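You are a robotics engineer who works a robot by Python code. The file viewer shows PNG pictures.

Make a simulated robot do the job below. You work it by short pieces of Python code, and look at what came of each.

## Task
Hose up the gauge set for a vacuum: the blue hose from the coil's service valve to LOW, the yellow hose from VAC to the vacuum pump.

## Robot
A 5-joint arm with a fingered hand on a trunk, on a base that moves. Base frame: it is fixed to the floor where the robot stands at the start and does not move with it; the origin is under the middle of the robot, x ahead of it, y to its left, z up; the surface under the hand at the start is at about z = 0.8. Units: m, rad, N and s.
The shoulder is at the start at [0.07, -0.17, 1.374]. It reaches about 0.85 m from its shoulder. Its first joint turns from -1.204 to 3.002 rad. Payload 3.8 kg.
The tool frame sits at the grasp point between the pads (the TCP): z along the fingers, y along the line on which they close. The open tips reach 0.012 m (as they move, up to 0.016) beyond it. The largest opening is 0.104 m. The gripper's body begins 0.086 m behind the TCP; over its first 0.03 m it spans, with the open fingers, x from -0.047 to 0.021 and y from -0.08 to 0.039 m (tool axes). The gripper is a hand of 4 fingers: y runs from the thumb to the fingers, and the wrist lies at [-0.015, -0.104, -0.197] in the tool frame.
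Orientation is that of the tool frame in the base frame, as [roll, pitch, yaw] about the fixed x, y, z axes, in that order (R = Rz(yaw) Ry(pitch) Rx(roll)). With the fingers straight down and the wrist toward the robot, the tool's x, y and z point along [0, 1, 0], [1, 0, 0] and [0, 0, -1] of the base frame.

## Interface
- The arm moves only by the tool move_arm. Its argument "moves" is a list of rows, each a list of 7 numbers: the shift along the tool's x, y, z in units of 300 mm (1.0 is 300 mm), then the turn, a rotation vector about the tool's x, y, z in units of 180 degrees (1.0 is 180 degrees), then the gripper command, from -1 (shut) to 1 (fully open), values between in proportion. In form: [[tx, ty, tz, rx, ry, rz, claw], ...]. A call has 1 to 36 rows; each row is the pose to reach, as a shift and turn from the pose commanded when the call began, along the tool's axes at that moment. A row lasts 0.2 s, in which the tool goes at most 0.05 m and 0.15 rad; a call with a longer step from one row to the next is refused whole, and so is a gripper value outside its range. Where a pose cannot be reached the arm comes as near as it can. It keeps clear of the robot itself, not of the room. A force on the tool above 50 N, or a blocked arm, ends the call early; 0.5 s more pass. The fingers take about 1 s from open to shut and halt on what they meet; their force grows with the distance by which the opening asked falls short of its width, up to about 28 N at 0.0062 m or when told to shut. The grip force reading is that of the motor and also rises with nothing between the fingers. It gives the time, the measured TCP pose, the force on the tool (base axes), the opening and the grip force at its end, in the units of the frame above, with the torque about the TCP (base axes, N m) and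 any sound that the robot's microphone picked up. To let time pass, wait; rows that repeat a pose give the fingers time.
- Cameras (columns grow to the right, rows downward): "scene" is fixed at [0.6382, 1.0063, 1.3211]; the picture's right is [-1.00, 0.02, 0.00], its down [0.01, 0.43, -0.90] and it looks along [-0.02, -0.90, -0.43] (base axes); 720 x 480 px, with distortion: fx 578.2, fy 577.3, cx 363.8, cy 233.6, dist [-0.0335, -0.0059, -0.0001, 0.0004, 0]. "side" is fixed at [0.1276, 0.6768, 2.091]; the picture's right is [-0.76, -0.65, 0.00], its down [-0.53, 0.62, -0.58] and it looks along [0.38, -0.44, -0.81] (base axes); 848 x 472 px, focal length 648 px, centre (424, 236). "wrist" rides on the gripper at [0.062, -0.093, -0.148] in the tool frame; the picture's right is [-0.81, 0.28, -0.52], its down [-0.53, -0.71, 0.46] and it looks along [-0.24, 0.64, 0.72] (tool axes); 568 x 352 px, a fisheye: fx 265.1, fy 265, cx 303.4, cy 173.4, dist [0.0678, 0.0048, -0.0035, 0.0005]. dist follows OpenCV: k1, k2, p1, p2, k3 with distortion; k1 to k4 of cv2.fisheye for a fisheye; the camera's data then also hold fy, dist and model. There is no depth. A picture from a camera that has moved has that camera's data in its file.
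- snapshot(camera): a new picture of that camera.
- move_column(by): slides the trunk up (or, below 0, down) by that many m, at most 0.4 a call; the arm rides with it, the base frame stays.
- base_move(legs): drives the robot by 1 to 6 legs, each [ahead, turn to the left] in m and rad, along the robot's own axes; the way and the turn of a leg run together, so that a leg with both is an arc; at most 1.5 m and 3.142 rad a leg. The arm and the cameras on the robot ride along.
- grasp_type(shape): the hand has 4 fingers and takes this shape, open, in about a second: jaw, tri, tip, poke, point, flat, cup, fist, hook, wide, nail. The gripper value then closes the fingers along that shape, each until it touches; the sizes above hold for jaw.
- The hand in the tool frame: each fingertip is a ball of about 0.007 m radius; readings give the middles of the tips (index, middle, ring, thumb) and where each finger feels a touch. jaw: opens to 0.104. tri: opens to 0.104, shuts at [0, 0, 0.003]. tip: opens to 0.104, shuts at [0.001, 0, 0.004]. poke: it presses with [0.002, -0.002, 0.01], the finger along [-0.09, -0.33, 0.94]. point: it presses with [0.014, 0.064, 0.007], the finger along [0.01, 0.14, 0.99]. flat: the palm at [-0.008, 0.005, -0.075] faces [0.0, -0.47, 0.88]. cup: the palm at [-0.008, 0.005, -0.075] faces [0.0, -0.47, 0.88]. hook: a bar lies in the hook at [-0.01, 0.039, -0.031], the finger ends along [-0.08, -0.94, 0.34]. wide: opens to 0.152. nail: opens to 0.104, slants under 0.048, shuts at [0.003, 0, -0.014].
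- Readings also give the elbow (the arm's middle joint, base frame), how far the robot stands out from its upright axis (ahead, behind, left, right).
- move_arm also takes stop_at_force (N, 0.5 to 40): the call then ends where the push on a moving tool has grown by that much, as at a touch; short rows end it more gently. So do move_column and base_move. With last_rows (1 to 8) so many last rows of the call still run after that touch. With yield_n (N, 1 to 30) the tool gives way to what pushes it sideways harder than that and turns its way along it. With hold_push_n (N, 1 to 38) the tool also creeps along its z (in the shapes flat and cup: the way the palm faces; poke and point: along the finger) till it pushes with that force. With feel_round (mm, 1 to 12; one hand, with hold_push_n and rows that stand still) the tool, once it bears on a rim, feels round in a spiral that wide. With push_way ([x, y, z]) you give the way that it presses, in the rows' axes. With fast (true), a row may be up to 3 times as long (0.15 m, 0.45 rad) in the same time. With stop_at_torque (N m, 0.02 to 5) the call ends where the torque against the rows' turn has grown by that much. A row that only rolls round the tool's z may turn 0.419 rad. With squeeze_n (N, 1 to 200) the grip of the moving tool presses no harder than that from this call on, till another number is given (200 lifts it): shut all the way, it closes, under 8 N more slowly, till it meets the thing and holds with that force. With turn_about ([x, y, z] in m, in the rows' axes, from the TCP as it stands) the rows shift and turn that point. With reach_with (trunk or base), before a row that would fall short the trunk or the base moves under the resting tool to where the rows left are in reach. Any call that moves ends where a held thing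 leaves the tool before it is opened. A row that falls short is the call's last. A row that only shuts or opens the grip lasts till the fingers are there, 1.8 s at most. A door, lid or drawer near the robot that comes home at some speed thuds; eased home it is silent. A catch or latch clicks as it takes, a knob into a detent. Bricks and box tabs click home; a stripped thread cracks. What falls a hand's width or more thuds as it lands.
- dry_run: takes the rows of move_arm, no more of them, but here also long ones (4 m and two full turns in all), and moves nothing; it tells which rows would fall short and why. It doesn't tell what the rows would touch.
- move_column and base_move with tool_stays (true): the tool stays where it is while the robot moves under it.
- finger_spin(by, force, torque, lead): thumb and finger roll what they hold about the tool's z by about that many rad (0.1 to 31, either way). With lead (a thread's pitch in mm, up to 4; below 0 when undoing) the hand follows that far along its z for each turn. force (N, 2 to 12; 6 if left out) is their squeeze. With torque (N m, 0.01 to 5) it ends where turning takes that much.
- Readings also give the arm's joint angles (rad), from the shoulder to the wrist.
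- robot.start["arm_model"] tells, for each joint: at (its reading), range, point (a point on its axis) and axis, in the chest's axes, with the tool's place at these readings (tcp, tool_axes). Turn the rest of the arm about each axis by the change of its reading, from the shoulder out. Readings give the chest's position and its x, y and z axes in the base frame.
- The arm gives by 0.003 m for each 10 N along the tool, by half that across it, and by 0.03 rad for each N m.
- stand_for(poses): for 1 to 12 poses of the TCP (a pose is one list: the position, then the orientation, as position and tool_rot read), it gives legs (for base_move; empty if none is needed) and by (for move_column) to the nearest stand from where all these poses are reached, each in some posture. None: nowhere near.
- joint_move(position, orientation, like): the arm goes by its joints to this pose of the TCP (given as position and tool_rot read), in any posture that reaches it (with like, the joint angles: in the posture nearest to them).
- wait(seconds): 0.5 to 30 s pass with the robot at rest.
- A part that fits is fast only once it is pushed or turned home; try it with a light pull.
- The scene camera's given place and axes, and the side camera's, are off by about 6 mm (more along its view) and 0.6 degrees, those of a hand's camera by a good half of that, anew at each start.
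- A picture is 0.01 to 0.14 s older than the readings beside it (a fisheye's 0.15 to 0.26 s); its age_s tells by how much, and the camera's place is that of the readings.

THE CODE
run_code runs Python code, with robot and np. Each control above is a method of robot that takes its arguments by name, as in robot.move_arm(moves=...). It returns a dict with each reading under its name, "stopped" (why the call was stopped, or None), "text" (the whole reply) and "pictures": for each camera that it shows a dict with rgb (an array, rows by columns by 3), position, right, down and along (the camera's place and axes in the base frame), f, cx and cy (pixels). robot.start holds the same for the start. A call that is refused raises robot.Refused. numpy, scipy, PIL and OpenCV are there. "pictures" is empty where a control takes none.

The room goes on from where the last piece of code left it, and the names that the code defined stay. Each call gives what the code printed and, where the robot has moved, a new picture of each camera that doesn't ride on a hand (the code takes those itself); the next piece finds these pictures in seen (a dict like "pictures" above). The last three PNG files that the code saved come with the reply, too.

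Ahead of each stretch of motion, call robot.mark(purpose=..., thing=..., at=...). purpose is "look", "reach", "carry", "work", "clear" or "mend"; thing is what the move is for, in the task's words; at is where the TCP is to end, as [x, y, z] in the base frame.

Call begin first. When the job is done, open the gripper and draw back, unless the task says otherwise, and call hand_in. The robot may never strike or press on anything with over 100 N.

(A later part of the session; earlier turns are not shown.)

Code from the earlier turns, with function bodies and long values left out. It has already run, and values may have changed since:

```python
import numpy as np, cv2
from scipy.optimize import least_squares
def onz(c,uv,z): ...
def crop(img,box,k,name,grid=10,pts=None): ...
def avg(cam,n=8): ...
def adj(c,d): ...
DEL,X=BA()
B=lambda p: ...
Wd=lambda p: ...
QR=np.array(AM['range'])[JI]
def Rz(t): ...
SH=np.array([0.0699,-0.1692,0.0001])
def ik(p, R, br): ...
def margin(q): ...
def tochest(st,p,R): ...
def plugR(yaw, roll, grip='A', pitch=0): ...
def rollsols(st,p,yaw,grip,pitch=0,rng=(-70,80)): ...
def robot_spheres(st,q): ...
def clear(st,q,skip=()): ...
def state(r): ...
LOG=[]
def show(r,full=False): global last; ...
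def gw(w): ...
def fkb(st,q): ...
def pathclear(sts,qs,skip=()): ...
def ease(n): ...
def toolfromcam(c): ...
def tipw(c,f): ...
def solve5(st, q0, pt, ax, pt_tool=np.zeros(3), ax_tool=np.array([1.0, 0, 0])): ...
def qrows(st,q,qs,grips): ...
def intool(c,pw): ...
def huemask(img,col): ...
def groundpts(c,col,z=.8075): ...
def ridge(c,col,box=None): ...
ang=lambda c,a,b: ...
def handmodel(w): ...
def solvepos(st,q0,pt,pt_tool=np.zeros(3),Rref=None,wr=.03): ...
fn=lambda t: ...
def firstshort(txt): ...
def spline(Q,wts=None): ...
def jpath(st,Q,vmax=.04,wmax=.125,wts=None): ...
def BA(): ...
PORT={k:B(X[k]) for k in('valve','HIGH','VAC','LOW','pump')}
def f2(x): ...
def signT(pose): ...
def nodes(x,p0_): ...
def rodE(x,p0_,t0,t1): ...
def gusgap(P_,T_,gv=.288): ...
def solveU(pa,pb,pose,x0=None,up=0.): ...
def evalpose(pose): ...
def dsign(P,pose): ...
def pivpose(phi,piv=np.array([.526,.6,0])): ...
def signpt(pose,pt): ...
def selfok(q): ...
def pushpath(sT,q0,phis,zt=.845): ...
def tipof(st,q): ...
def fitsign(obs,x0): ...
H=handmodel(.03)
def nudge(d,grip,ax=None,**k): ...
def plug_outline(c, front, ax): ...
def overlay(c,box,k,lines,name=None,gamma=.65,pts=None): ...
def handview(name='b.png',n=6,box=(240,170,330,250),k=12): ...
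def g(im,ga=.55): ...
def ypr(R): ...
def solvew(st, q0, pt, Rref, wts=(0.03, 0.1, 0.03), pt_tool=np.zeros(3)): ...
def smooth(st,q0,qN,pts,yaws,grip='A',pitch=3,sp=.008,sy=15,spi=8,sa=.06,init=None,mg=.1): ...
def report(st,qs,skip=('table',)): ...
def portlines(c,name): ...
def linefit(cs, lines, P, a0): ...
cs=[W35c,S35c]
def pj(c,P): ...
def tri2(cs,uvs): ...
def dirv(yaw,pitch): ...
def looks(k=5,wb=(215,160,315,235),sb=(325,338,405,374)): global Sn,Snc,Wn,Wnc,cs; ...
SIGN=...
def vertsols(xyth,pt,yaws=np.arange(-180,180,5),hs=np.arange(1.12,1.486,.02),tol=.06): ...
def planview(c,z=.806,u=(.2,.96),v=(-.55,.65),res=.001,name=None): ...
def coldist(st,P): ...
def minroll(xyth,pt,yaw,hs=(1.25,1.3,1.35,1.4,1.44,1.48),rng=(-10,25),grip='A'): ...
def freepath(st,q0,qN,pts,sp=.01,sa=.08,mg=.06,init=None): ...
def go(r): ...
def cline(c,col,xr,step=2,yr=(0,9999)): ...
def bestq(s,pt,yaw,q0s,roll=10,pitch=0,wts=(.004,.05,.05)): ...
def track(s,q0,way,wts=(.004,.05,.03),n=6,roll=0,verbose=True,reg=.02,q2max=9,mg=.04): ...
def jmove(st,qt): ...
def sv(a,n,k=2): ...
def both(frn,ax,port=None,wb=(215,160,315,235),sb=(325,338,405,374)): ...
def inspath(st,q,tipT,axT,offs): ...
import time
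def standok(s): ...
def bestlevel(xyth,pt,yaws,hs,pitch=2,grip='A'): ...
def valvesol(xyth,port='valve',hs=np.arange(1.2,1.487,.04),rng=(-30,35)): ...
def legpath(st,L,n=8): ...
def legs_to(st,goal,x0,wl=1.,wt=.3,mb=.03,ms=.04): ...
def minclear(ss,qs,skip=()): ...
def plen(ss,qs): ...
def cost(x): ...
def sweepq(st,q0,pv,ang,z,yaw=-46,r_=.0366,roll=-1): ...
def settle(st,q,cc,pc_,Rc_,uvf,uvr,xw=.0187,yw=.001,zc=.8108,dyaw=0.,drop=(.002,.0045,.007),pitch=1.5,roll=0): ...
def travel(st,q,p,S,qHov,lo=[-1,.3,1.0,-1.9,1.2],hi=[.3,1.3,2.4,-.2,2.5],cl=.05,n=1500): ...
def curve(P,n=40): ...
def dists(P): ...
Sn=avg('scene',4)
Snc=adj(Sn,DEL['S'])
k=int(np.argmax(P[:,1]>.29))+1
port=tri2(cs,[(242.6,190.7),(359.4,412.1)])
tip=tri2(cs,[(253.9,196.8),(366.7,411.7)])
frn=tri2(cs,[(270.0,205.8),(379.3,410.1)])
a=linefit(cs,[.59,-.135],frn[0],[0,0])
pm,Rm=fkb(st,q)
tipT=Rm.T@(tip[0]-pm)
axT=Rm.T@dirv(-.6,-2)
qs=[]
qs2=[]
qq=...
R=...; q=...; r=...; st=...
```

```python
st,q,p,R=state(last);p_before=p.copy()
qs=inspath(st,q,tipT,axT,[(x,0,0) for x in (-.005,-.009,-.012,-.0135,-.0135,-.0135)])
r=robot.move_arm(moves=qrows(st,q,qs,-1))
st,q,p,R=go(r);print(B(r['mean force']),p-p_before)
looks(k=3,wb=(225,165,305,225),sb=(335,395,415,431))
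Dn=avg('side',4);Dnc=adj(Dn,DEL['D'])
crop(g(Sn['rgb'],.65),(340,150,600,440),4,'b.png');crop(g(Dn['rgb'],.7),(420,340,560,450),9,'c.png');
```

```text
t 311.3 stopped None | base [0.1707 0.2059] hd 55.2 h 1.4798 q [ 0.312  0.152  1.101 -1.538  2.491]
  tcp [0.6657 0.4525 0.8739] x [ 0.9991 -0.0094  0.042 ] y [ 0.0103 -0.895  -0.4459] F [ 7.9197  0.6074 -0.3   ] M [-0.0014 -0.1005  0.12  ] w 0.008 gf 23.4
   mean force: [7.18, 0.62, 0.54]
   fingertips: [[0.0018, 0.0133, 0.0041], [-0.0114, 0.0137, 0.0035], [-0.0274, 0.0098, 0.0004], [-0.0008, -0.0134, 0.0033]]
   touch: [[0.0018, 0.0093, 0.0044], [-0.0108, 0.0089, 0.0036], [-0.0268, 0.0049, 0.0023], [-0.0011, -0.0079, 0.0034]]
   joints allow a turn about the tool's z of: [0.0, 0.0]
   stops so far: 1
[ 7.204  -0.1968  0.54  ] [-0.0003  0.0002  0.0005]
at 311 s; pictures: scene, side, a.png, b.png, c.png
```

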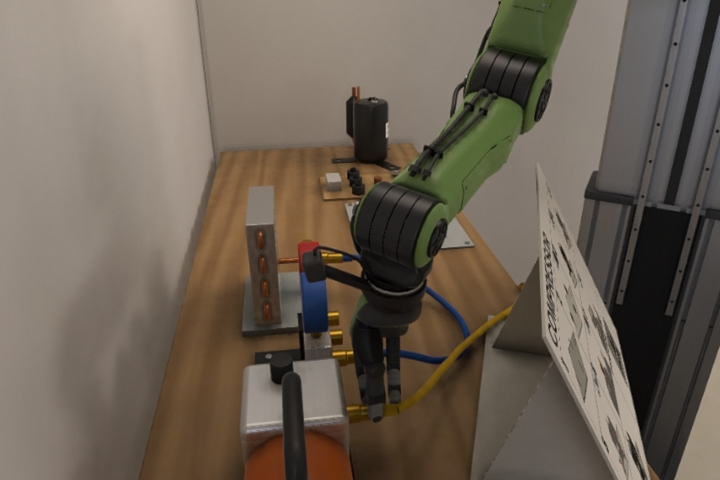

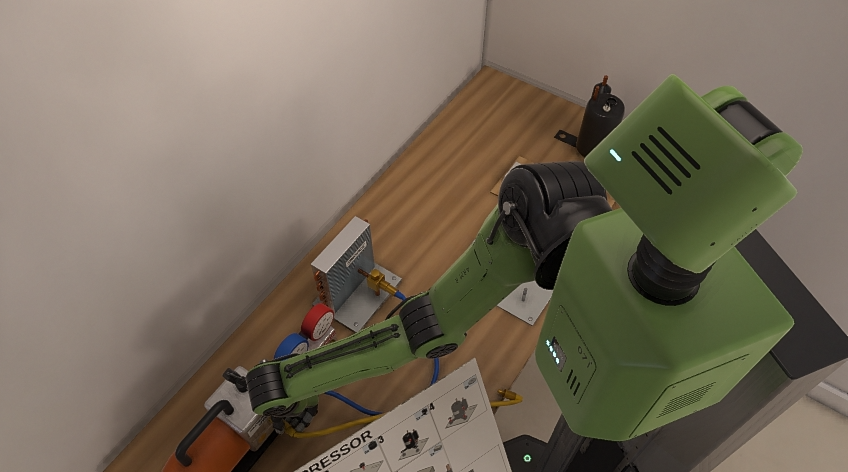

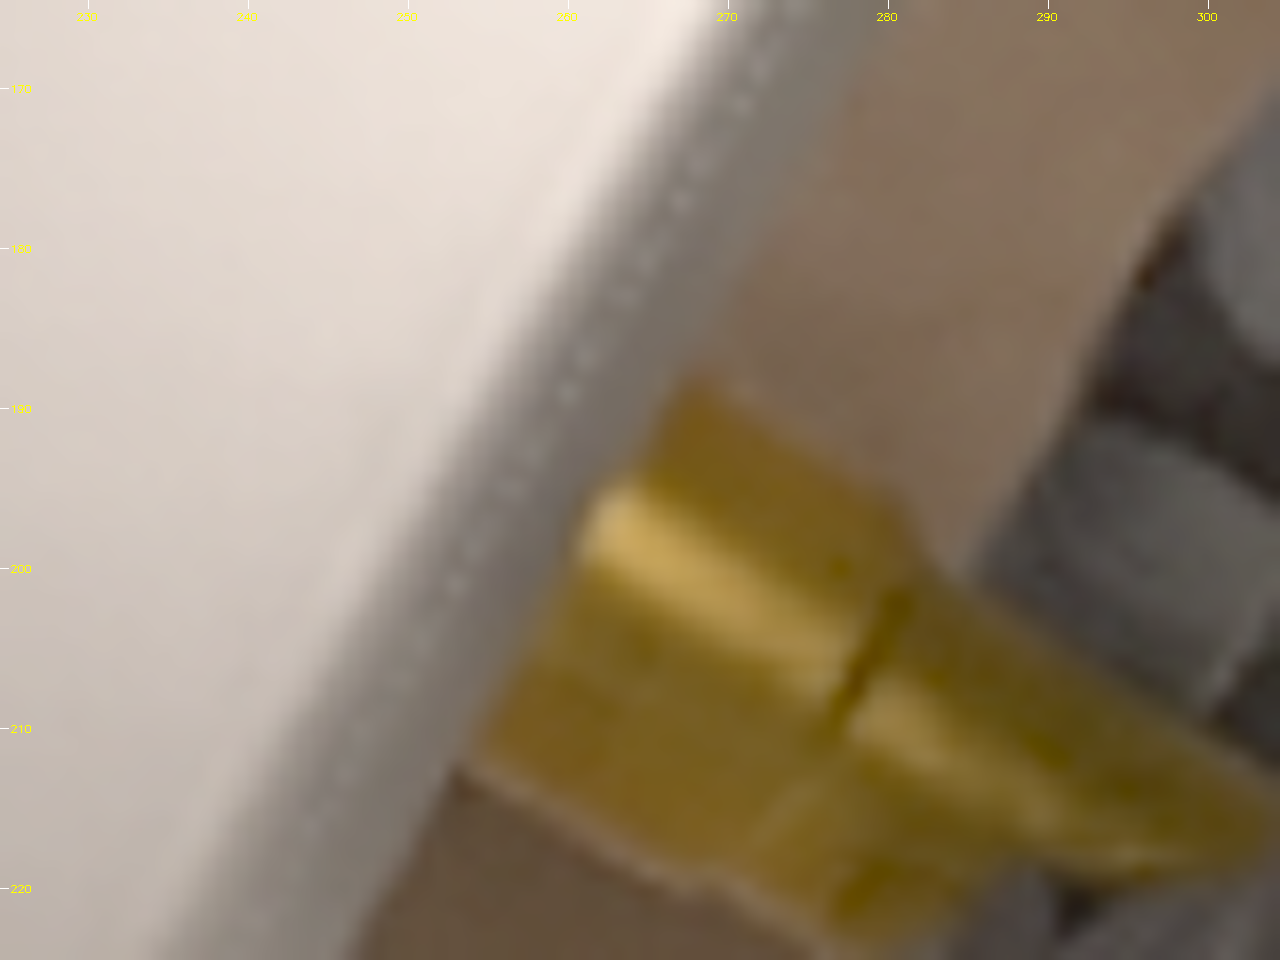

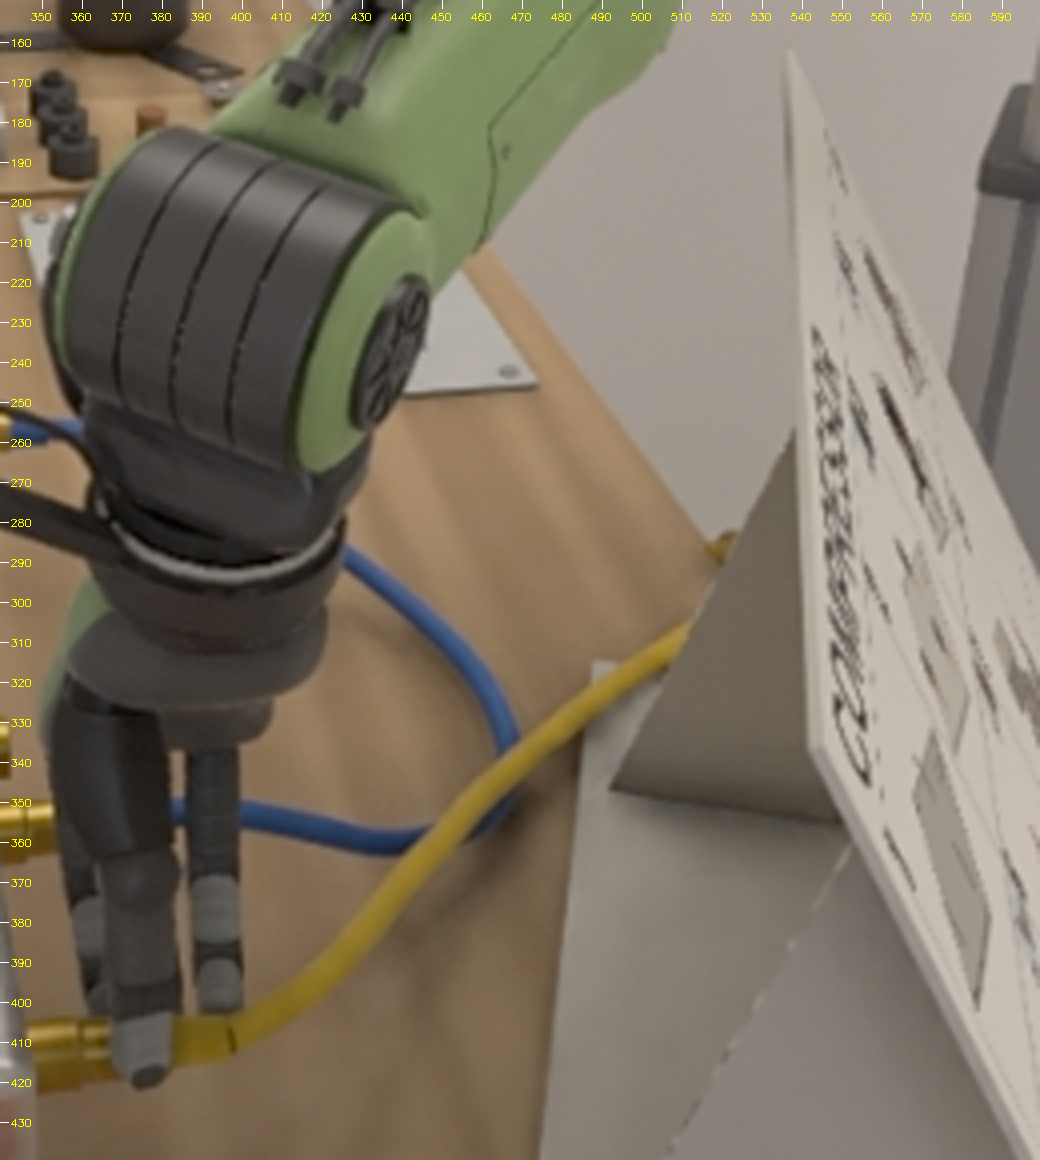

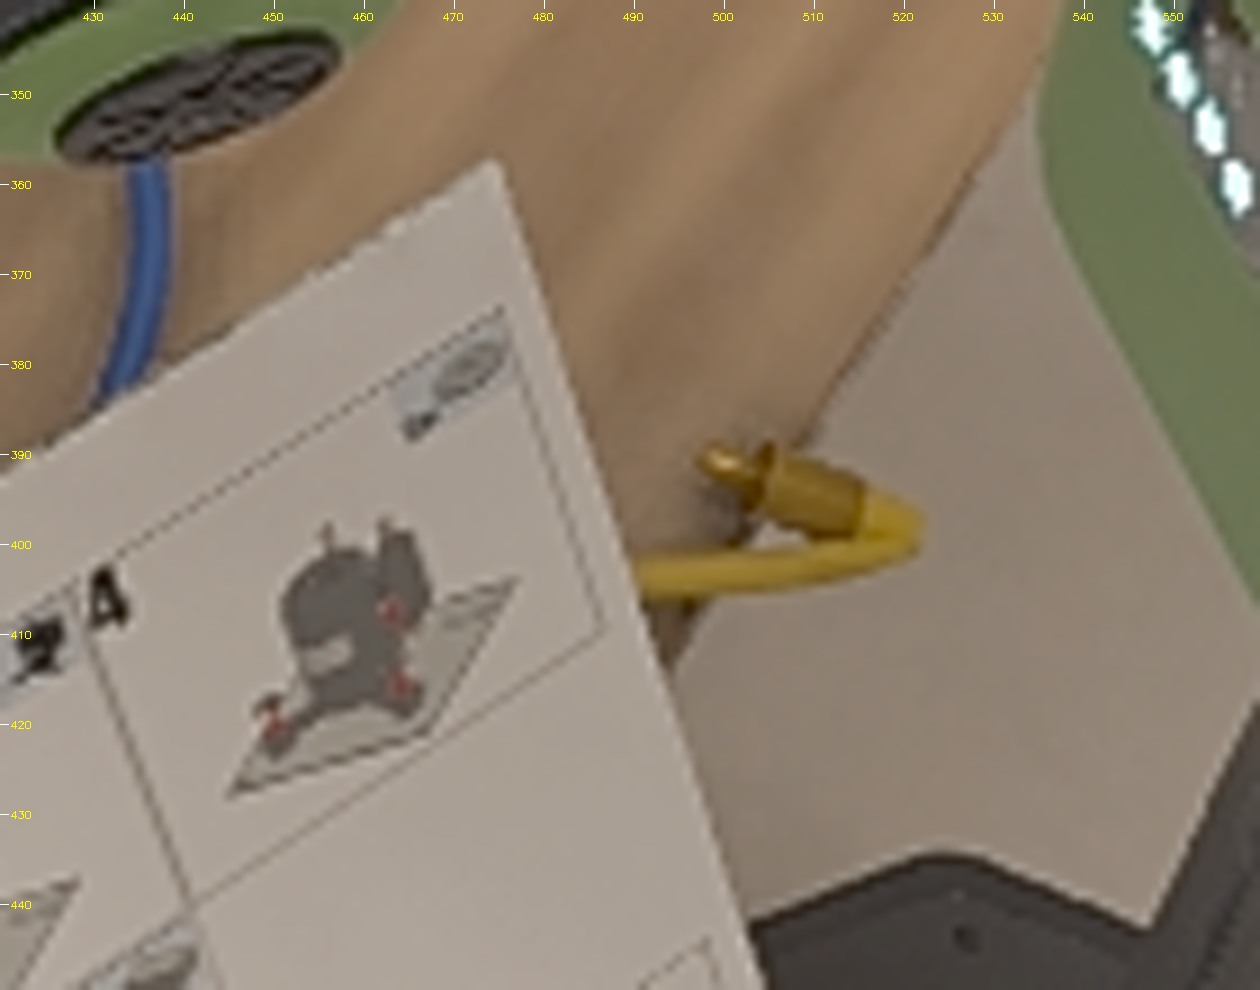

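```python
for uv,z in[((499,390.5),.812),((504.5,393),.812),((514,396.5),.812),((520,398),.81),((512,401.5),.809),((500,403),.809),((491,404),.809)]:
    print(uv,B(onz(Dnc,uv,z)).round(3))
for uv,z in[((510,309),.809),((495,318),.812),((480,328),.818),((467,339),.826),((450,359),.838),((435,378),.85),((420,393),.862),((400,407),.872)]:
    print(uv,B(onz(Snc,uv,z)).round(3))
print(fitsign([('top1',Snc,(536.6,161.0)),('top2',Snc,(542.8,337.0)),('foot1',Snc,(492.3,346.5)),('base1',Snc,(488.2,314.6)),('top1',Dnc,(474.3,357.0))],SIGN),SIGN)
Dold=LOG[-4]
print(B(onz(Dnc,(507,351),.81)),B(onz(Dnc,(487,345),.81)))
```

```text
(499, 390.5) [0.37  0.137 0.812]
(504.5, 393) [0.358 0.135 0.812]
(514, 396.5) [0.338 0.131 0.812]
(520, 398) [0.326 0.126 0.81 ]
(512, 401.5) [0.336 0.141 0.809]
(500, 403) [0.355 0.158 0.809]
(491, 404) [0.37  0.17  0.809]
(510, 309) [0.405 0.193 0.809]
(495, 318) [0.44  0.218 0.812]
(480, 328) [0.474 0.248 0.818]
(467, 339) [0.505 0.282 0.826]
(450, 359) [0.547 0.336 0.838]
(435, 378) [0.58  0.384 0.85 ]
(420, 393) [0.608 0.421 0.862]
(400, 407) [0.638 0.45  0.872]
sign du -0.0952 dv 0.0093 rot -22.0 res [-0.5 -0.4  0.   0.1  0.1 -0.4  0.4 -0.4 -0.4  0.6] centre-line shifts [0.0991, 0.0952, 0.0956, 0.0997]
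(np.float64(-0.09518854806003216), np.float64(0.009254958110565403), np.float64(-0.384044521472191)) (np.float64(-0.0950673274056499), np.float64(0.008916205938559029), np.float64(-0.3820828588676817))
[0.4009 0.0487 0.81  ] [0.4439 0.0605 0.81  ]
at 311 s; pictures: none, as the robot has not moved
```

```python
BLUE=curve([(.685,.091,.87),(.646,.091,.87),(.60,.103,.86),(.55,.138,.842),(.508,.19,.822),(.492,.245,.812),(.512,.30,.824),(.57,.335,.852),(.62,.349,.867),(.646,.353,.87),(.685,.353,.87)])
HOSES={'blue':BLUE}
def cl(s,qq,skip=('table','parts','blue')): return min(clear(s,qq,skip).values())
def levelsols(xyth,pt,yaw,hs,pitch=1.5,tol=.03,brs=(0,),cmin=.015):
    Rr=plugR(np.radians(yaw),0,'A',np.radians(pitch));o_=[]
    for h in hs:
        for br in brs:
            o=ik(*tochest((*xyth,h),pt,Rr),br)
            if o is not None and abs(o[1])<tol and margin(o[0])>.05 and selfok(o[0])>.03 and o[0][2]>.3:
                c=cl((*xyth,h),o[0])
                if c>cmin: o_.append((abs(o[1]),h,o[0],c))
    return min(o_,key=lambda a:a[0]) if o_ else None
def portsol(xyth,port,hs,rng=(-5,30),cmin=.012):
    best=None
    for h in hs:
        for br,r0,qq in rollsols((*xyth,h),PORT[port]-[.018,0,0],0,'A',rng=rng):
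            if br==0 and selfok(qq)>.04 and margin(qq)>.06 and qq[2]>.35:
                c=min(clear((*xyth,h),qq)[k] for k in('sign','gus0','gus1'))
                if c>cmin and(best is None or c>best[3]): best=(r0,h,qq,c)
    return best
t0=time.time();hs=np.arange(1.2,1.487,.022);G=[]
for th in np.radians(np.arange(-50,51,10)):
    for u in np.arange(-.06,.36,.04):
        for v in np.arange(-.3,.8,.04):
            s=(u,v,th);sh=np.array([u,v])+Rz(th)[:2,:2]@SH[:2]
            if np.linalg.norm(sh-[.44,.02])>.55 or not standok((*s,1.4)): continue
            b=levelsols(s,np.array([.44,.02,.812]),-70,hs)
            if b: G.append((s,b,portsol(s,'VAC',[1.32,1.38,1.43,1.48])))
print(len(G),sum(x[2] is not None for x in G),time.time()-t0)
for s,b,vs in [x for x in G if x[2]][:40]:
    print(np.round(s[:2],2),round(np.degrees(s[2])),'h %.2f'%b[1],b[2].round(2),'c %.3f'%b[3],'| VAC',round(np.degrees(vs[0])),vs[1],vs[2].round(2),'c %.3f'%vs[3])
print('grasp only:',sorted({(round(np.degrees(s[2])),) for s,b,vs in G}))
for th in sorted({round(np.degrees(s[2])) for s,b,vs in G}):
    A=np.array([[*s[:2],b[1]] for s,b,vs in G if round(np.degrees(s[2]))==th]);print(th,len(A),A.min(0).round(2),A.max(0).round(2))
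```

```text
50 0 6.9253692626953125
grasp only: [(-20,), (-10,), (0,), (10,), (30,)]
-20 1 [0.3  0.54 1.38] [0.3  0.54 1.38]
-10 13 [0.14 0.42 1.33] [0.34 0.58 1.49]
0 18 [0.02 0.34 1.24] [0.26 0.58 1.49]
10 16 [-0.06  0.26  1.27] [0.18 0.5  1.49]
30 2 [ 0.14 -0.02  1.46] [0.18 0.02 1.49]
at 311 s; pictures: none, as the robot has not moved
```

```python
t0=time.time();VS={}
for th in np.arange(-30,81,10):
    for u in np.arange(-.06,.36,.04):
        for v in np.arange(-.3,.8,.04):
            s=(u,v,np.radians(th));sh=np.array([u,v])+Rz(s[2])[:2,:2]@SH[:2]
            if np.linalg.norm(sh-[.667,.308])>.58 or not standok((*s,1.4)): continue
            b=portsol(s,'VAC',[1.4,1.48],rng=(-10,35))
            if b: VS[(round(u,2),round(v,2),int(th))]=b
print(len(VS),time.time()-t0)
for th in np.arange(-30,81,10):
    print('heading',th)
    for u in np.arange(-.06,.36,.04):
        row=[(k[1],round(np.degrees(b[0])),round(b[3]*100)) for k,b in VS.items() if k[2]==th and abs(k[0]-u)<.005]
        if row: print('  u %.2f'%u,' '.join('v%.2f:r%d,c%d'%x for x in row))
```

```text
u 0.34 v0.70:r19,c1 v0.74:r15,c1 v0.78:r12,c2
heading 0
  u 0.06 v0.50:r34,c3 v0.54:r32,c3 v0.58:r30,c4 v0.62:r28,c5
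  u 0.10 v0.50:r34,c8 v0.70:r21,c2 v0.74:r20,c4
  u 0.14 v0.50:r33,c4 v0.54:r30,c4 v0.58:r28,c4 v0.62:r25,c5 v0.66:r23,c5 v0.70:r22,c7
  u 0.18 v0.50:r32,c2 v0.54:r29,c2 v0.58:r26,c3 v0.62:r24,c3 v0.66:r21,c3 v0.70:r18,c4 v0.74:r16,c4 v0.78:r15,c6
  u 0.22 v0.50:r32,c1 v0.54:r29,c1 v0.58:r25,c2 v0.62:r22,c2 v0.66:r19,c2 v0.70:r16,c2 v0.74:r14,c3 v0.78:r12,c3
  u 0.26 v0.62:r21,c1 v0.66:r18,c2 v0.70:r15,c2 v0.74:r12,c2 v0.78:r9,c2
  u 0.30 v0.66:r17,c1 v0.70:r13,c2 v0.74:r10,c2 v0.78:r7,c2
  u 0.34 v0.62:r19,c1 v0.66:r16,c2 v0.70:r12,c2 v0.74:r9,c2 v0.78:r6,c2
heading 10
  u 0.02 v0.38:r35,c5 v0.42:r32,c4 v0.46:r30,c4 v0.50:r28,c4 v0.54:r26,c4
  u 0.06 v0.66:r17,c2 v0.70:r16,c3
  u 0.10 v0.38:r35,c5 v0.42:r32,c5 v0.46:r29,c5 v0.50:r27,c5 v0.54:r24,c5 v0.58:r22,c5 v0.62:r20,c5 v0.66:r18,c6 v0.78:r8,c1
  u 0.14 v0.42:r32,c3 v0.46:r29,c3 v0.50:r26,c3 v0.54:r23,c3 v0.58:r20,c3 v0.62:r17,c3 v0.66:r15,c3 v0.70:r13,c4 v0.74:r11,c5
  u 0.18 v0.42:r32,c2 v0.46:r29,c2 v0.50:r25,c2 v0.54:r22,c2 v0.58:r19,c2 v0.62:r16,c2 v0.66:r13,c2 v0.70:r10,c3 v0.74:r8,c3 v0.78:r6,c3
  u 0.22 v0.54:r21,c1 v0.58:r18,c2 v0.62:r15,c2 v0.66:r12,c2 v0.70:r9,c2 v0.74:r6,c2 v0.78:r4,c3
  u 0.26 v0.58:r17,c2 v0.62:r14,c2 v0.66:r11,c2 v0.70:r7,c2 v0.74:r5,c2 v0.78:r2,c2
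  u 0.30 v0.54:r21,c1 v0.58:r17,c2 v0.62:r13,c2 v0.66:r10,c2 v0.70:r7,c3 v0.74:r3,c3 v0.78:r1,c3
  u 0.34 v0.46:r30,c1 v0.50:r25,c2 v0.54:r21,c2 v0.58:r17,c2 v0.62:r13,c3 v0.66:r10,c3 v0.70:r6,c3 v0.74:r3,c3 v0.78:r0,c3
heading 20
  u 0.02 v0.26:r35,c5 v0.30:r33,c3 v0.34:r30,c2 v0.38:r28,c2 v0.42:r25,c1 v0.46:r22,c1 v0.50:r20,c1 v0.54:r17,c1 v0.58:r15,c2 v0.62:r13,c2 v0.66:r12,c3
  u 0.06 v0.30:r33,c9 v0.34:r31,c7 v0.38:r28,c6 v0.42:r26,c6 v0.46:r23,c6 v0.50:r21,c6 v0.54:r18,c6 v0.58:r16,c6
  u 0.10 v0.30:r34,c5 v0.34:r31,c4 v0.38:r28,c4 v0.42:r25,c4 v0.46:r22,c4 v0.50:r19,c4 v0.54:r16,c4 v0.58:r14,c4 v0.62:r11,c4 v0.66:r9,c4 v0.70:r8,c5
  u 0.14 v0.30:r34,c3 v0.34:r31,c3 v0.38:r28,c2 v0.42:r25,c2 v0.46:r21,c2 v0.50:r18,c2 v0.54:r15,c3 v0.58:r12,c3 v0.62:r9,c3 v0.66:r6,c3 v0.70:r4,c3 v0.74:r2,c3 v0.78:r1,c4
  u 0.18 v0.34:r32,c2 v0.38:r28,c2 v0.42:r25,c2 v0.46:r21,c2 v0.50:r18,c2 v0.54:r14,c2 v0.58:r11,c2 v0.62:r8,c2 v0.66:r5,c3 v0.70:r2,c3 v0.74:r0,c3 v0.78:r-2,c3
  u 0.22 v0.46:r21,c1 v0.50:r18,c2 v0.54:r14,c2 v0.58:r10,c2 v0.62:r7,c2 v0.66:r4,c3 v0.70:r1,c3 v0.74:r-2,c3 v0.78:r-4,c3
  u 0.26 v0.46:r22,c1 v0.50:r18,c2 v0.54:r14,c2 v0.58:r10,c3 v0.62:r7,c3 v0.66:r3,c3 v0.70:r0,c3 v0.74:r-3,c3 v0.78:r-5,c3
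  u 0.30 v0.46:r23,c2 v0.50:r19,c2 v0.54:r15,c3 v0.58:r11,c3 v0.62:r7,c4 v0.66:r3,c4 v0.70:r0,c4 v0.74:r-3,c4 v0.78:r-6,c4
heading 30
  u -0.02 v0.30:r27,c6 v0.34:r24,c4 v0.38:r21,c4 v0.42:r19,c3 v0.46:r16,c3 v0.50:r14,c3 v0.54:r12,c3 v0.58:r11,c4
  u 0.02 v0.18:r33,c5 v0.22:r30,c3 v0.26:r28,c2 v0.70:r0,c1
  u 0.06 v0.18:r33,c2 v0.22:r32,c9 v0.26:r29,c7 v0.30:r26,c6 v0.34:r23,c6 v0.38:r20,c5 v0.42:r17,c5 v0.46:r15,c4 v0.50:r12,c4 v0.54:r9,c4 v0.58:r7,c4 v0.62:r5,c4 v0.66:r5,c5
  u 0.10 v0.18:r35,c7 v0.22:r32,c6 v0.26:r29,c5 v0.30:r26,c4 v0.34:r23,c4 v0.38:r20,c4 v0.42:r17,c3 v0.46:r13,c3 v0.50:r10,c3 v0.54:r7,c3 v0.58:r5,c3 v0.62:r2,c3 v0.66:r0,c3 v0.70:r-2,c3 v0.74:r-2,c4
  u 0.14 v0.22:r33,c4 v0.26:r30,c3 v0.30:r27,c3 v0.34:r23,c3 v0.38:r20,c3 v0.42:r16,c3 v0.46:r13,c3 v0.50:r9,c3 v0.54:r6,c3 v0.58:r3,c3 v0.62:r0,c3 v0.66:r-2,c3 v0.70:r-5,c3 v0.74:r-6,c3 v0.78:r-7,c3
  u 0.18 v0.22:r35,c4 v0.26:r31,c3 v0.30:r28,c2 v0.34:r24,c2 v0.38:r20,c2 v0.42:r17,c2 v0.46:r13,c2 v0.50:r9,c3 v0.54:r6,c3 v0.58:r2,c3 v0.62:r-1,c3 v0.66:r-4,c3 v0.70:r-6,c3 v0.74:r-9,c3
  u 0.22 v0.26:r33,c3 v0.30:r29,c2 v0.34:r25,c2 v0.38:r21,c2 v0.42:r17,c2 v0.46:r13,c2 v0.50:r9,c3 v0.54:r6,c3 v0.58:r2,c3 v0.62:r-1,c4 v0.66:r-4,c3 v0.70:r-7,c3 v0.74:r-10,c3
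  u 0.26 v0.26:r35,c2 v0.30:r31,c2 v0.46:r14,c3 v0.50:r10,c4 v0.54:r6,c4 v0.58:r3,c4 v0.62:r-1,c4 v0.66:r-4,c4 v0.70:r-8,c4
  u 0.30 v0.46:r16,c4 v0.50:r12,c4 v0.54:r8,c5 v0.58:r4,c5 v0.62:r0,c5 v0.66:r-4,c5 v0.70:r-7,c5 v0.74:r-10,c5
heading 40
  u -0.02 v0.26:r21,c5 v0.30:r18,c3 v0.34:r15,c3 v0.38:r12,c2 v0.42:r9,c2 v0.46:r6,c2 v0.50:r4,c1 v0.54:r1,c1 v0.58:r0,c2 v0.62:r-1,c2
  u 0.02 v0.14:r28,c6 v0.18:r25,c3 v0.22:r22,c2 v0.34:r17,c7 v0.38:r14,c6 v0.42:r11,c6 v0.46:r8,c6 v0.50:r6,c5
  u 0.06 v0.06:r34,c7 v0.10:r31,c5 v0.14:r28,c3 v0.18:r27,c9 v0.22:r24,c8 v0.26:r21,c6 v0.30:r18,c6 v0.34:r14,c5 v0.38:r11,c5 v0.42:r8,c4 v0.46:r5,c4 v0.50:r2,c4 v0.54:r0,c4 v0.58:r-2,c3 v0.62:r-4,c3 v0.66:r-5,c4
  u 0.10 v0.10:r33,c10 v0.14:r30,c8 v0.18:r27,c7 v0.22:r24,c5 v0.26:r21,c5 v0.30:r17,c4 v0.34:r14,c4 v0.38:r10,c4 v0.42:r7,c4 v0.46:r4,c4 v0.50:r1,c3 v0.54:r-2,c3 v0.58:r-5,c3 v0.62:r-8,c3 v0.66:r-9,c3
  u 0.14 v0.10:r34,c8 v0.14:r31,c7 v0.18:r28,c5 v0.22:r25,c4 v0.26:r21,c4 v0.30:r18,c3 v0.34:r14,c3 v0.38:r10,c3 v0.42:r7,c3 v0.46:r3,c3 v0.50:r0,c3 v0.54:r-4,c3 v0.58:r-7,c3 v0.62:r-9,c3
  u 0.18 v0.14:r33,c7 v0.18:r30,c5 v0.22:r26,c4 v0.26:r23,c4 v0.30:r19,c3 v0.34:r15,c3 v0.38:r11,c3 v0.42:r7,c3 v0.46:r3,c4 v0.50:r0,c4 v0.54:r-4,c4 v0.58:r-7,c4
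  u 0.22 v0.18:r33,c6 v0.22:r29,c5 v0.26:r25,c4 v0.30:r21,c4 v0.34:r17,c3 v0.42:r8,c4 v0.46:r4,c4 v0.50:r0,c5 v0.54:r-3,c5 v0.58:r-7,c4
  u 0.26 v0.22:r31,c6 v0.26:r27,c5 v0.46:r6,c5 v0.50:r2,c6 v0.54:r-2,c6 v0.58:r-6,c6 v0.62:r-10,c5
heading 50
  u -0.02 v0.22:r15,c5 v0.26:r12,c4 v0.30:r8,c3 v0.34:r5,c2 v0.38:r1,c2
  u 0.02 v0.14:r19,c4 v0.18:r16,c3 v0.22:r12,c2 v0.30:r10,c7 v0.34:r7,c6 v0.38:r4,c6 v0.42:r1,c5 v0.46:r-1,c5 v0.50:r-3,c4
  u 0.06 v0.06:r25,c6 v0.10:r22,c4 v0.14:r22,c10 v0.18:r18,c8 v0.22:r15,c7 v0.26:r11,c6 v0.30:r8,c6 v0.34:r4,c5 v0.38:r1,c5 v0.42:r-2,c4 v0.46:r-5,c4 v0.50:r-8,c3
  u 0.10 v-0.02:r32,c9 v0.02:r29,c7 v0.06:r25,c6 v0.10:r24,c9 v0.14:r21,c8 v0.18:r17,c7 v0.22:r14,c6 v0.26:r10,c5 v0.30:r7,c5 v0.34:r3,c5 v0.38:r0,c4 v0.42:r-4,c4 v0.46:r-7,c4 v0.50:r-10,c3
  u 0.14 v-0.02:r33,c9 v0.02:r31,c11 v0.06:r28,c10 v0.10:r25,c8 v0.14:r22,c7 v0.18:r18,c6 v0.22:r15,c5 v0.26:r11,c5 v0.30:r7,c5 v0.34:r3,c5 v0.38:r0,c4 v0.42:r-4,c4 v0.46:r-8,c4
  u 0.18 v0.02:r34,c11 v0.06:r31,c9 v0.10:r27,c8 v0.14:r24,c7 v0.18:r20,c6 v0.22:r16,c5 v0.26:r12,c5 v0.30:r8,c5 v0.34:r4,c5 v0.38:r0,c5 v0.42:r-4,c5 v0.46:r-7,c5
  u 0.22 v0.06:r34,c10 v0.10:r30,c9 v0.14:r26,c8 v0.18:r23,c7 v0.22:r19,c6 v0.26:r14,c6 v0.30:r10,c6 v0.46:r-6,c6
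  u 0.26 v0.10:r34,c10 v0.14:r30,c9 v0.18:r26,c8 v0.22:r22,c7 v0.26:r18,c7 v0.50:r-8,c7
heading 60
  u -0.02 v0.22:r6,c4 v0.26:r2,c3 v0.30:r-2,c2 v0.34:r-6,c2
  u 0.02 v0.14:r10,c5 v0.18:r5,c3 v0.22:r1,c2 v0.26:r-2,c2
  u 0.06 v0.06:r15,c6 v0.10:r11,c4 v0.14:r7,c3 v0.18:r8,c8 v0.22:r4,c7 v0.26:r1,c6 v0.30:r-3,c5 v0.34:r-6,c5 v0.38:r-10,c4
  u 0.10 v-0.02:r22,c9 v0.02:r18,c7 v0.06:r14,c5 v0.10:r14,c9 v0.14:r10,c8 v0.18:r6,c7 v0.22:r3,c6 v0.26:r-1,c6 v0.30:r-5,c5 v0.34:r-8,c5
  u 0.14 v-0.06:r26,c10 v-0.02:r22,c9 v0.02:r21,c11 v0.06:r17,c10 v0.10:r14,c9 v0.14:r10,c8 v0.18:r6,c7 v0.22:r2,c6 v0.26:r-1,c6 v0.30:r-5,c6 v0.34:r-9,c5
  u 0.18 v-0.10:r31,c12 v-0.06:r28,c11 v-0.02:r26,c12 v0.02:r22,c11 v0.06:r19,c10 v0.10:r15,c9 v0.14:r11,c8 v0.18:r7,c7 v0.22:r3,c7 v0.26:r-1,c7 v0.30:r-5,c6
  u 0.22 v-0.10:r34,c13 v-0.06:r32,c14 v-0.02:r29,c12 v0.02:r25,c11 v0.06:r22,c10 v0.10:r18,c10 v0.14:r14,c9 v0.18:r10,c8 v0.22:r6,c8 v0.26:r1,c8 v0.30:r-3,c7
heading 70
  u 0.02 v0.18:r-5,c4 v0.22:r-9,c3
  u 0.06 v0.02:r11,c8 v0.10:r0,c5 v0.14:r-4,c4 v0.18:r-9,c3 v0.26:r-9,c5
  u 0.10 v-0.02:r12,c9 v0.02:r7,c7 v0.06:r2,c6 v0.10:r-2,c5 v0.18:r-5,c7 v0.22:r-9,c6
  u 0.14 v-0.02:r10,c8 v0.02:r11,c11 v0.06:r6,c10 v0.10:r1,c9 v0.14:r-3,c8 v0.18:r-7,c7
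  u 0.18 v-0.10:r18,c11 v-0.06:r14,c10 v-0.02:r10,c9 v0.02:r9,c11 v0.06:r5,c10 v0.10:r1,c9 v0.14:r-3,c8 v0.18:r-7,c8
  u 0.22 v-0.14:r23,c13 v-0.10:r20,c12 v-0.06:r18,c13 v-0.02:r14,c12 v0.02:r10,c12 v0.06:r6,c11 v0.10:r2,c10 v0.14:r-2,c9
heading 80
  u 0.06 v0.10:r-9,c5
  u 0.10 v0.06:r-9,c6
  u 0.14 v0.02:r-7,c7
  u 0.18 v-0.06:r2,c10
  u 0.22 v-0.10:r5,c11 v-0.02:r1,c10 v0.02:r-4,c10 v0.06:r-9,c9
at 311 s; pictures: none, as the robot has not moved
```

```python
t0=time.time();PS=[];Pp=np.array([.392,.184,.813])
hs=np.arange(1.15,1.487,.033)
for th in np.arange(-90,181,15):
    for u in np.arange(-.2,.36,.05):
        for v in np.arange(-.4,.8,.05):
            s=(u,v,np.radians(th));sh=np.array([u,v])+Rz(s[2])[:2,:2]@SH[:2]
            if np.linalg.norm(sh-Pp[:2])>.55 or not standok((*s,1.4)): continue
            for yw in(-147,-125,33,55):
                b=levelsols(s,Pp,yw,hs,pitch=0,tol=.07,brs=(0,1),cmin=.02)
                if b and coldist((*s,1.4),Pp)>.1: PS.append((s,yw,b))
print(len(PS),time.time()-t0)
import itertools
for (yw,th),gp in itertools.groupby(sorted(PS,key=lambda a:(a[1],a[0][2])),key=lambda a:(a[1],round(np.degrees(a[0][2])))):
    gp=list(gp);A=np.array([[*x[0][:2],x[2][1]] for x in gp]);b=max(gp,key=lambda x:x[2][3])
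    print('yaw',yw,'hd',th,len(gp),A.min(0).round(2),A.max(0).round(2),'best',np.round(b[0][:2],2),b[2][2].round(2),round(b[2][3],3))
```

```text
263 41.055190324783325
yaw -147 hd 0 3 [-0.    0.4   1.15] [0.1  0.5  1.18] best [0.05 0.45] [-1.1   2.48  1.87  0.68  0.48] 0.052
yaw -147 hd 15 7 [-0.1   0.3   1.15] [0.1  0.45 1.18] best [-0.1  0.4] [-1.08  2.39  1.52  0.96  0.65] 0.057
yaw -147 hd 30 7 [-0.15  0.2   1.15] [0.05 0.3  1.22] best [-0.   0.2] [-0.93  2.35  2.17  0.29  0.92] 0.061
yaw -147 hd 45 7 [-0.2   0.1   1.15] [-0.    0.25  1.22] best [-0.    0.15] [-1.09  2.07  2.13  0.14  0.85] 0.059
yaw -147 hd 60 6 [-0.15 -0.    1.15] [0.05 0.1  1.25] best [-0.05 -0.  ] [-0.95  2.08  1.98  0.22  1.15] 0.059
yaw -147 hd 75 7 [-0.2  -0.15  1.15] [ 0.1  -0.05  1.22] best [-0.   -0.15] [-0.85  2.13  2.    0.09  1.45] 0.057
yaw -147 hd 90 12 [-0.2  -0.25  1.15] [0.1  0.1  1.35] best [-0.1  -0.25] [-0.96  1.9   1.41  0.49  1.42] 0.059
yaw -147 hd 105 31 [-0.2  -0.4   1.15] [0.15 0.15 1.41] best [-0.2 -0. ] [-1.1   1.08  0.78  1.03  0.81] 0.057
yaw -147 hd 120 57 [-0.2  -0.35  1.25] [0.1  0.25 1.48] best [-0.2 -0.2] [-1.01  1.16  0.47  1.17  1.11] 0.062
yaw -147 hd 135 24 [-0.2  -0.4   1.18] [ 0.1  -0.05  1.48] best [-0.  -0.3] [-0.93  0.96  0.89  0.57  1.13] 0.062
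yaw -147 hd 150 5 [-0.1  -0.35  1.25] [ 0.05 -0.15  1.45] best [ 0.05 -0.3 ] [-0.65  0.68  0.31  0.84  1.02] 0.055
yaw -147 hd 165 5 [-0.   -0.4   1.22] [ 0.05 -0.3   1.35] best [-0.  -0.3] [ 2.62  2.45  0.92 -1.83 -1.94] 0.054
yaw -125 hd 30 4 [-0.15  0.25  1.15] [-0.    0.3   1.18] best [-0.1   0.25] [-1.03  2.43  1.68  0.87  0.59] 0.054
yaw -125 hd 45 7 [-0.2   0.1   1.15] [-0.    0.2   1.18] best [-0.   0.1] [-0.95  2.4   2.11  0.4   0.84] 0.061
yaw -125 hd 60 8 [-0.2  -0.    1.15] [-0.    0.1   1.22] best [-0.    0.05] [-1.09  2.1   2.02  0.3   0.77] 0.056
yaw -125 hd 75 7 [-0.15 -0.1   1.15] [ 0.1  -0.05  1.22] best [ 0.05 -0.05] [-1.05  1.99  2.1   0.13  0.92] 0.057
yaw -125 hd 90 12 [-0.05 -0.25  1.15] [ 0.15 -0.1   1.25] best [-0.  -0.2] [-1.02  1.93  1.68  0.42  1.1 ] 0.061
yaw -125 hd 105 8 [-0.2  -0.35  1.15] [ 0.15 -0.15  1.31] best [ 0.05 -0.35] [-0.94  1.9   1.46  0.52  1.33] 0.057
yaw -125 hd 120 6 [-0.1  -0.35  1.18] [ 0.05 -0.1   1.38] best [-0.1  -0.35] [-1.05  1.51  0.66  1.18  1.14] 0.061
yaw -125 hd 135 26 [-0.1  -0.35  1.28] [0.1  0.15 1.48] best [-0.  -0.2] [-1.08  0.89  0.95  0.79  0.74] 0.059
yaw -125 hd 150 12 [-0.1  -0.4   1.18] [0.05 0.1  1.48] best [ 0.05 -0.3 ] [-0.97  0.82  0.65  0.92  0.89] 0.062
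yaw -125 hd 165 2 [-0.   -0.3   1.22] [ 0.05 -0.3   1.35] best [ 0.05 -0.3 ] [ 2.48  2.51  0.31 -1.53 -2.26] 0.054
at 311 s; pictures: none, as the robot has not moved
```

```python
t0=time.time();hs=np.arange(1.22,1.487,.022)
for pvx,yw in(((.44,.04),-50),((.44,.04),-60),((.41,.055),-60)):
    G=[];pt=np.r_[np.array(pvx)+.0227*dirv(yw,0)[:2],.812]
    for th in np.arange(-10,51,10):
        for u in np.arange(-.14,.3,.04):
            for v in np.arange(-.2,.64,.04):
                s=(u,v,np.radians(th));sh=np.array([u,v])+Rz(s[2])[:2,:2]@SH[:2]
                if np.linalg.norm(sh-pt[:2])>.5 or not standok((*s,1.4)): continue
                b=levelsols(s,pt,yw,hs,cmin=.02)
                if b: G.append((s,b))
    print(pvx,yw,len(G),round(time.time()-t0))
    for th in sorted({round(np.degrees(s[2])) for s,b in G}):
        print('  hd',th,' '.join('(%.2f,%.2f h%.2f c%d q5 %.1f)'%(s[0],s[1],b[1],b[3]*100,b[2][4]) for s,b in G if round(np.degrees(s[2]))==th)[:900])
```

```text
(0.44, 0.04) -50 79 3
  hd -10 (0.18,0.56 h1.31 c3 q5 2.1) (0.22,0.52 h1.35 c3 q5 2.2) (0.22,0.56 h1.37 c2 q5 2.2) (0.26,0.48 h1.35 c5 q5 2.3) (0.26,0.52 h1.40 c3 q5 2.2)
  hd 0 (0.06,0.52 h1.31 c3 q5 2.2) (0.06,0.56 h1.31 c2 q5 2.1) (0.10,0.48 h1.35 c4 q5 2.3) (0.10,0.52 h1.37 c3 q5 2.2) (0.14,0.48 h1.40 c4 q5 2.3) (0.14,0.52 h1.42 c2 q5 2.3) (0.18,0.44 h1.40 c5 q5 2.4) (0.18,0.48 h1.44 c3 q5 2.4) (0.22,0.44 h1.42 c5 q5 2.4) (0.22,0.48 h1.46 c3 q5 2.4) (0.22,0.52 h1.48 c2 q5 2.3) (0.26,0.40 h1.37 c7 q5 2.5) (0.26,0.44 h1.44 c5 q5 2.5) (0.26,0.48 h1.48 c3 q5 2.4)
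  hd 10 (-0.02,0.44 h1.33 c5 q5 2.3) (-0.02,0.48 h1.33 c3 q5 2.3) (0.02,0.40 h1.35 c6 q5 2.4) (0.02,0.44 h1.40 c4 q5 2.4) (0.02,0.48 h1.40 c2 q5 2.3) (0.06,0.40 h1.42 c5 q5 2.5) (0.06,0.44 h1.44 c3 q5 2.4) (0.06,0.48 h1.44 c2 q5 2.3) (0.10,0.36 h1.40 c7 q5 2.5) (0.10,0.40 h1.46 c5 q5 2.5) (0.10,0.44 h1.48 c3 q5 2.4) (0.10,0.48 h1.48 c2 q5 2.4) (0.14,0.36 h1.44 c6 q5 2.6) (0.14,0.40 h1.48 c5 q5 2.5) (0.18,0.36 h1.46 c6 q5 2.6) (0.22,0.36 h1.46 c7 q5 2.6) (0.26,0.32 h1.40 c8 q5 2.7) (0.26,0.36 h1.46 c7 q5 2.7)
  hd 20 (-0.10,0.36 h1.33 c5 q5 2.4) (-0.10,0.40 h1.33 c4 q5 2.3) (-0.06,0.28 h1.37 c7 q5 2.6) (-0.06,0.32 h1.37 c6 q5 2.5) (-0.06,0.36 h1.40 c4 q5 2.5) (-0.06,0.40 h1.40 c3 q5 2.4) (-0.02,0.28 h1.40 c7 q5 2.6) (-0.02,0.32 h1.44 c5 q5 2.6) (-0.02,0.36 h1.44 c4 q5 2.5) (0.02,0.28 h1.44 c7 q5 2.6) (0.02,0.32 h1.48 c5 q5 2.6) (0.02,0.36 h1.48 c4 q5 2.5) (0.06,0.24 h1.42 c9 q5 2.7) (0.06,0.28 h1.48 c7 q5 2.7) (0.10,0.24 h1.44 c9 q5 2.7) (0.10,0.28 h1.48 c7 q5 2.7) (0.14,0.24 h1.44 c9 q5 2.8) (0.14,0.28 h1.48 c8 q5 2.7) (0.18,0.28 h1.48 c8 q5 2.8) (0.22,0.28 h1.48 c8 q5 2.8) (0.26,0.28 h1.48 c8 q5 2.8)
  hd 30 (-0.14,0.16 h1.33 c8 q5 2.7) (-0.14,0.20 h1.33 c8 q5 2.6) (-0.14,0.24 h1.35 c6 q5 2.6) (-0.14,0.28 h1.35 c5 q5 2.5) (-0.10,0.16 h1.37 c8 q5 2.7) (-0.10,0.20 h1.40 c7 q5 2.7) (-0.06,0.12 h1.40 c9 q5 2.8) (-0.06,0.16 h1.44 c8 q5 2.8) (-0.02,0.12 h1.42 c9 q5 2.8) (-0.02,0.16 h1.48 c8 q5 2.8) (0.02,0.12 h1.44 c9 q5 2.9) (0.02,0.16 h1.48 c8 q5 2.8) (0.06,0.12 h1.44 c10 q5 2.9) (0.10,0.12 h1.46 c10 q5 2.9) (0.10,0.16 h1.48 c9 q5 2.9) (0.14,0.16 h1.48 c10 q5 2.9)
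  hd 40 (-0.14,0.00 h1.33 c9 q5 2.9) (-0.14,0.04 h1.35 c9 q5 2.8)
  hd 50 (0.14,-0.16 h1.44 c11 q5 -2.9) (0.18,-0.12 h1.46 c11 q5 -2.9) (0.22,-0.04 h1.46 c11 q5 -3.0)
(0.44, 0.04) -60 54 6
  hd -10 (0.18,0.56 h1.35 c2 q5 2.2) (0.22,0.52 h1.40 c3 q5 2.3) (0.26,0.48 h1.40 c4 q5 2.4) (0.26,0.52 h1.44 c2 q5 2.4)
  hd 0 (0.06,0.52 h1.33 c3 q5 2.3) (0.06,0.56 h1.31 c2 q5 2.2) (0.10,0.44 h1.37 c5 q5 2.5) (0.10,0.48 h1.40 c4 q5 2.4) (0.10,0.52 h1.40 c2 q5 2.3) (0.14,0.44 h1.42 c5 q5 2.5) (0.14,0.48 h1.44 c3 q5 2.4) (0.14,0.52 h1.44 c2 q5 2.4) (0.18,0.40 h1.42 c6 q5 2.6) (0.18,0.44 h1.46 c4 q5 2.5) (0.18,0.48 h1.48 c3 q5 2.5) (0.18,0.52 h1.48 c2 q5 2.4) (0.22,0.40 h1.44 c6 q5 2.6) (0.22,0.44 h1.48 c4 q5 2.5) (0.26,0.40 h1.46 c6 q5 2.6)
  hd 10 (-0.02,0.40 h1.35 c6 q5 2.5) (-0.02,0.44 h1.35 c4 q5 2.4) (-0.02,0.48 h1.35 c2 q5 2.4) (0.02,0.36 h1.40 c7 q5 2.6) (0.02,0.40 h1.42 c5 q5 2.5) (0.02,0.44 h1.42 c3 q5 2.5) (0.06,0.32 h1.42 c8 q5 2.7) (0.06,0.36 h1.44 c6 q5 2.6) (0.06,0.40 h1.46 c5 q5 2.6) (0.06,0.44 h1.46 c4 q5 2.5) (0.10,0.32 h1.44 c8 q5 2.7) (0.10,0.36 h1.48 c6 q5 2.7) (0.14,0.32 h1.46 c8 q5 2.7) (0.18,0.32 h1.48 c8 q5 2.7) (0.22,0.32 h1.48 c8 q5 2.8) (0.26,0.28 h1.42 c9 q5 2.8) (0.26,0.32 h1.48 c8 q5 2.8)
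  hd 20 (-0.10,0.28 h1.33 c8 q5 2.6) (-0.10,0.32 h1.35 c6 q5 2.6) (-0.06,0.20 h1.37 c9 q5 2.8) (-0.06,0.24 h1.40 c8 q5 2.7) (-0.06,0.28 h1.42 c6 q5 2.7) (-0.02,0.20 h1.42 c9 q5 2.8) (-0.02,0.24 h1.44 c8 q5 2.8) (0.02,0.20 h1.44 c9 q5 2.9) (0.02,0.24 h1.48 c8 q5 2.8) (0.06,0.20 h1.46 c9 q5 2.9) (0.10,0.20 h1.48 c10 q5 2.9) (0.14,0.20 h1.48 c10 q5 2.9)
  hd 30 (-0.14,0.12 h1.33 c9 q5 2.8) (-0.10,0.08 h1.37 c10 q5 2.9)
  hd 40 (0.10,-0.12 h1.44 c13 q5 -2.9) (0.14,-0.08 h1.44 c13 q5 -2.9) (0.18,-0.04 h1.46 c13 q5 -2.9) (0.22,0.00 h1.46 c13 q5 -2.9)
(0.41, 0.055) -60 60 9
  hd -10 (0.14,0.56 h1.33 c2 q5 2.2) (0.18,0.52 h1.37 c3 q5 2.3) (0.18,0.56 h1.37 c2 q5 2.3) (0.22,0.48 h1.37 c4 q5 2.4) (0.22,0.52 h1.42 c2 q5 2.4) (0.26,0.48 h1.42 c3 q5 2.4) (0.26,0.52 h1.44 c2 q5 2.4)
  hd 0 (0.02,0.56 h1.31 c2 q5 2.2) (0.06,0.48 h1.37 c4 q5 2.4) (0.06,0.52 h1.37 c3 q5 2.4) (0.10,0.44 h1.40 c5 q5 2.5) (0.10,0.48 h1.42 c3 q5 2.4) (0.14,0.44 h1.42 c5 q5 2.5) (0.14,0.48 h1.46 c3 q5 2.5) (0.18,0.40 h1.42 c5 q5 2.6) (0.18,0.44 h1.46 c4 q5 2.6) (0.18,0.48 h1.48 c3 q5 2.5) (0.22,0.40 h1.44 c5 q5 2.6) (0.22,0.44 h1.48 c4 q5 2.6) (0.26,0.40 h1.46 c5 q5 2.6)
  hd 10 (-0.06,0.44 h1.33 c4 q5 2.4) (-0.06,0.48 h1.33 c3 q5 2.4) (-0.02,0.40 h1.40 c5 q5 2.5) (-0.02,0.44 h1.42 c3 q5 2.5) (-0.02,0.48 h1.40 c2 q5 2.4) (0.02,0.36 h1.42 c6 q5 2.6) (0.02,0.40 h1.46 c4 q5 2.6) (0.02,0.44 h1.46 c3 q5 2.5) (0.06,0.32 h1.42 c7 q5 2.7) (0.06,0.36 h1.46 c5 q5 2.7) (0.06,0.40 h1.48 c4 q5 2.6) (0.10,0.32 h1.44 c7 q5 2.7) (0.10,0.36 h1.48 c5 q5 2.7) (0.14,0.32 h1.44 c7 q5 2.8) (0.18,0.32 h1.46 c7 q5 2.8) (0.22,0.32 h1.46 c7 q5 2.8) (0.26,0.32 h1.46 c7 q5 2.8)
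  hd 20 (-0.14,0.28 h1.33 c6 q5 2.7) (-0.14,0.32 h1.33 c5 q5 2.6) (-0.14,0.36 h1.33 c4 q5 2.5) (-0.14,0.40 h1.31 c4 q5 2.5) (-0.10,0.24 h1.37 c7 q5 2.7) (-0.10,0.28 h1.40 c6 q5 2.7) (-0.10,0.32 h1.40 c5 q5 2.6) (-0.06,0.20 h1.40 c8 q5 2.8) (-0.06,0.24 h1.42 c7 q5 2.8) (-0.06,0.28 h1.44 c6 q5 2.7) (-0.02,0.20 h1.42 c8 q5 2.9) (-0.02,0.24 h1.46 c7 q5 2.8) (-0.02,0.28 h1.48 c5 q5 2.8) (0.02,0.20 h1.44 c8 q5 2.9) (0.02,0.24 h1.48 c7 q5 2.8) (0.06,0.20 h1.44 c8 q5 2.9) (0.10,0.20 h1.46 c8 q5 2.9)
  hd 30 (-0.14,0.08 h1.35 c8 q5 2.9) (-0.14,0.12 h1.37 c7 q5 2.9)
  hd 40 (0.06,-0.12 h1.42 c10 q5 -2.9) (0.10,-0.08 h1.44 c10 q5 -2.9) (0.14,-0.04 h1.46 c10 q5 -2.9) (0.18,0.00 h1.48 c10 q5 -2.9)
at 311 s; pictures: none, as the robot has not moved
```

```python
st,q,p,R=state(last)
TIPS=np.array([[.0085,.007,.004],[-.0085,.007,.004],[0,-.008,.003]])   # tri, shut
def colclear(st,qq):
    A=robot_spheres(st,qq)[:len(H)+28]
    d=(A[:,:3]-[st[0],st[1],0])@Rz(st[2])
    return float((np.hypot(np.maximum(0,np.maximum(d[:,0]+.04,-.22-d[:,0])),np.maximum(np.abs(d[:,1])-.11,0))-A[:,3]).min())
def pushq(st,q0,xy,zl,reg=.3,qref=None):
    def res(x):
        p_,R_=fkb(st,x);T=p_+TIPS@R_.T;c=clear(st,x,('table','parts','blue'))
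        return np.r_[(T.mean(0)[:2]-xy)/.002,(T[:,2].min()-zl)/.001,(T[:,2]-T[:,2].min())/.006,reg*(x-(q0 if qref is None else qref))*3,200*min(0,min(c.values())-.045),200*min(0,colclear(st,x)-.035),50*min(0,selfok(x)-.08),100*np.maximum(0,QR[:,0]+.08-x),100*np.maximum(0,x-QR[:,1]+.08)]
    o=least_squares(res,q0,method='lm');return o.x,o.cost
for q5 in(-.6,0,.6,1.2,1.8,2.4):
    qq,c=pushq(st,np.array([-.8,.1,1.6,-.4,q5]),np.array([.365,.194]),.8115,reg=.05)
    p1,R1=fkb(st,qq);T=p1+TIPS@R1.T
    print(q5,qq.round(2),round(c,2),ypr(R1).round(0),T[:,2].round(4),pathclear([st],[qq],skip=('table',)),round(colclear(st,qq),3),round(selfok(qq),2))
```

```text
-0.6 [-0.89  0.09  1.65 -0.24  0.93] 3.08 [101.  21. -14.] [0.8177 0.8115 0.8192] {'sign': 0.052, 'blue': 0.072} 0.044 0.04
0 [-0.89  0.09  1.65 -0.24  0.93] 3.06 [101.  21. -14.] [0.8177 0.8115 0.8193] {'sign': 0.051, 'blue': 0.072} 0.044 0.04
0.6 [-0.89  0.09  1.65 -0.24  0.93] 3.05 [101.  21. -15.] [0.8177 0.8115 0.8193] {'sign': 0.051, 'blue': 0.072} 0.044 0.04
1.2 [-0.89  0.09  1.65 -0.25  0.93] 3.05 [101.  21. -15.] [0.8177 0.8115 0.8193] {'sign': 0.051, 'blue': 0.072} 0.044 0.04
1.8 [-0.89  0.09  1.65 -0.25  0.94] 3.06 [100.  21. -15.] [0.8177 0.8115 0.8193] {'sign': 0.051, 'blue': 0.072} 0.044 0.04
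2.4 [-0.89  0.09  1.65 -0.25  0.94] 3.07 [100.  21. -15.] [0.8177 0.8115 0.8193] {'sign': 0.05, 'blue': 0.072} 0.044 0.04
at 311 s; pictures: none, as the robot has not moved
```

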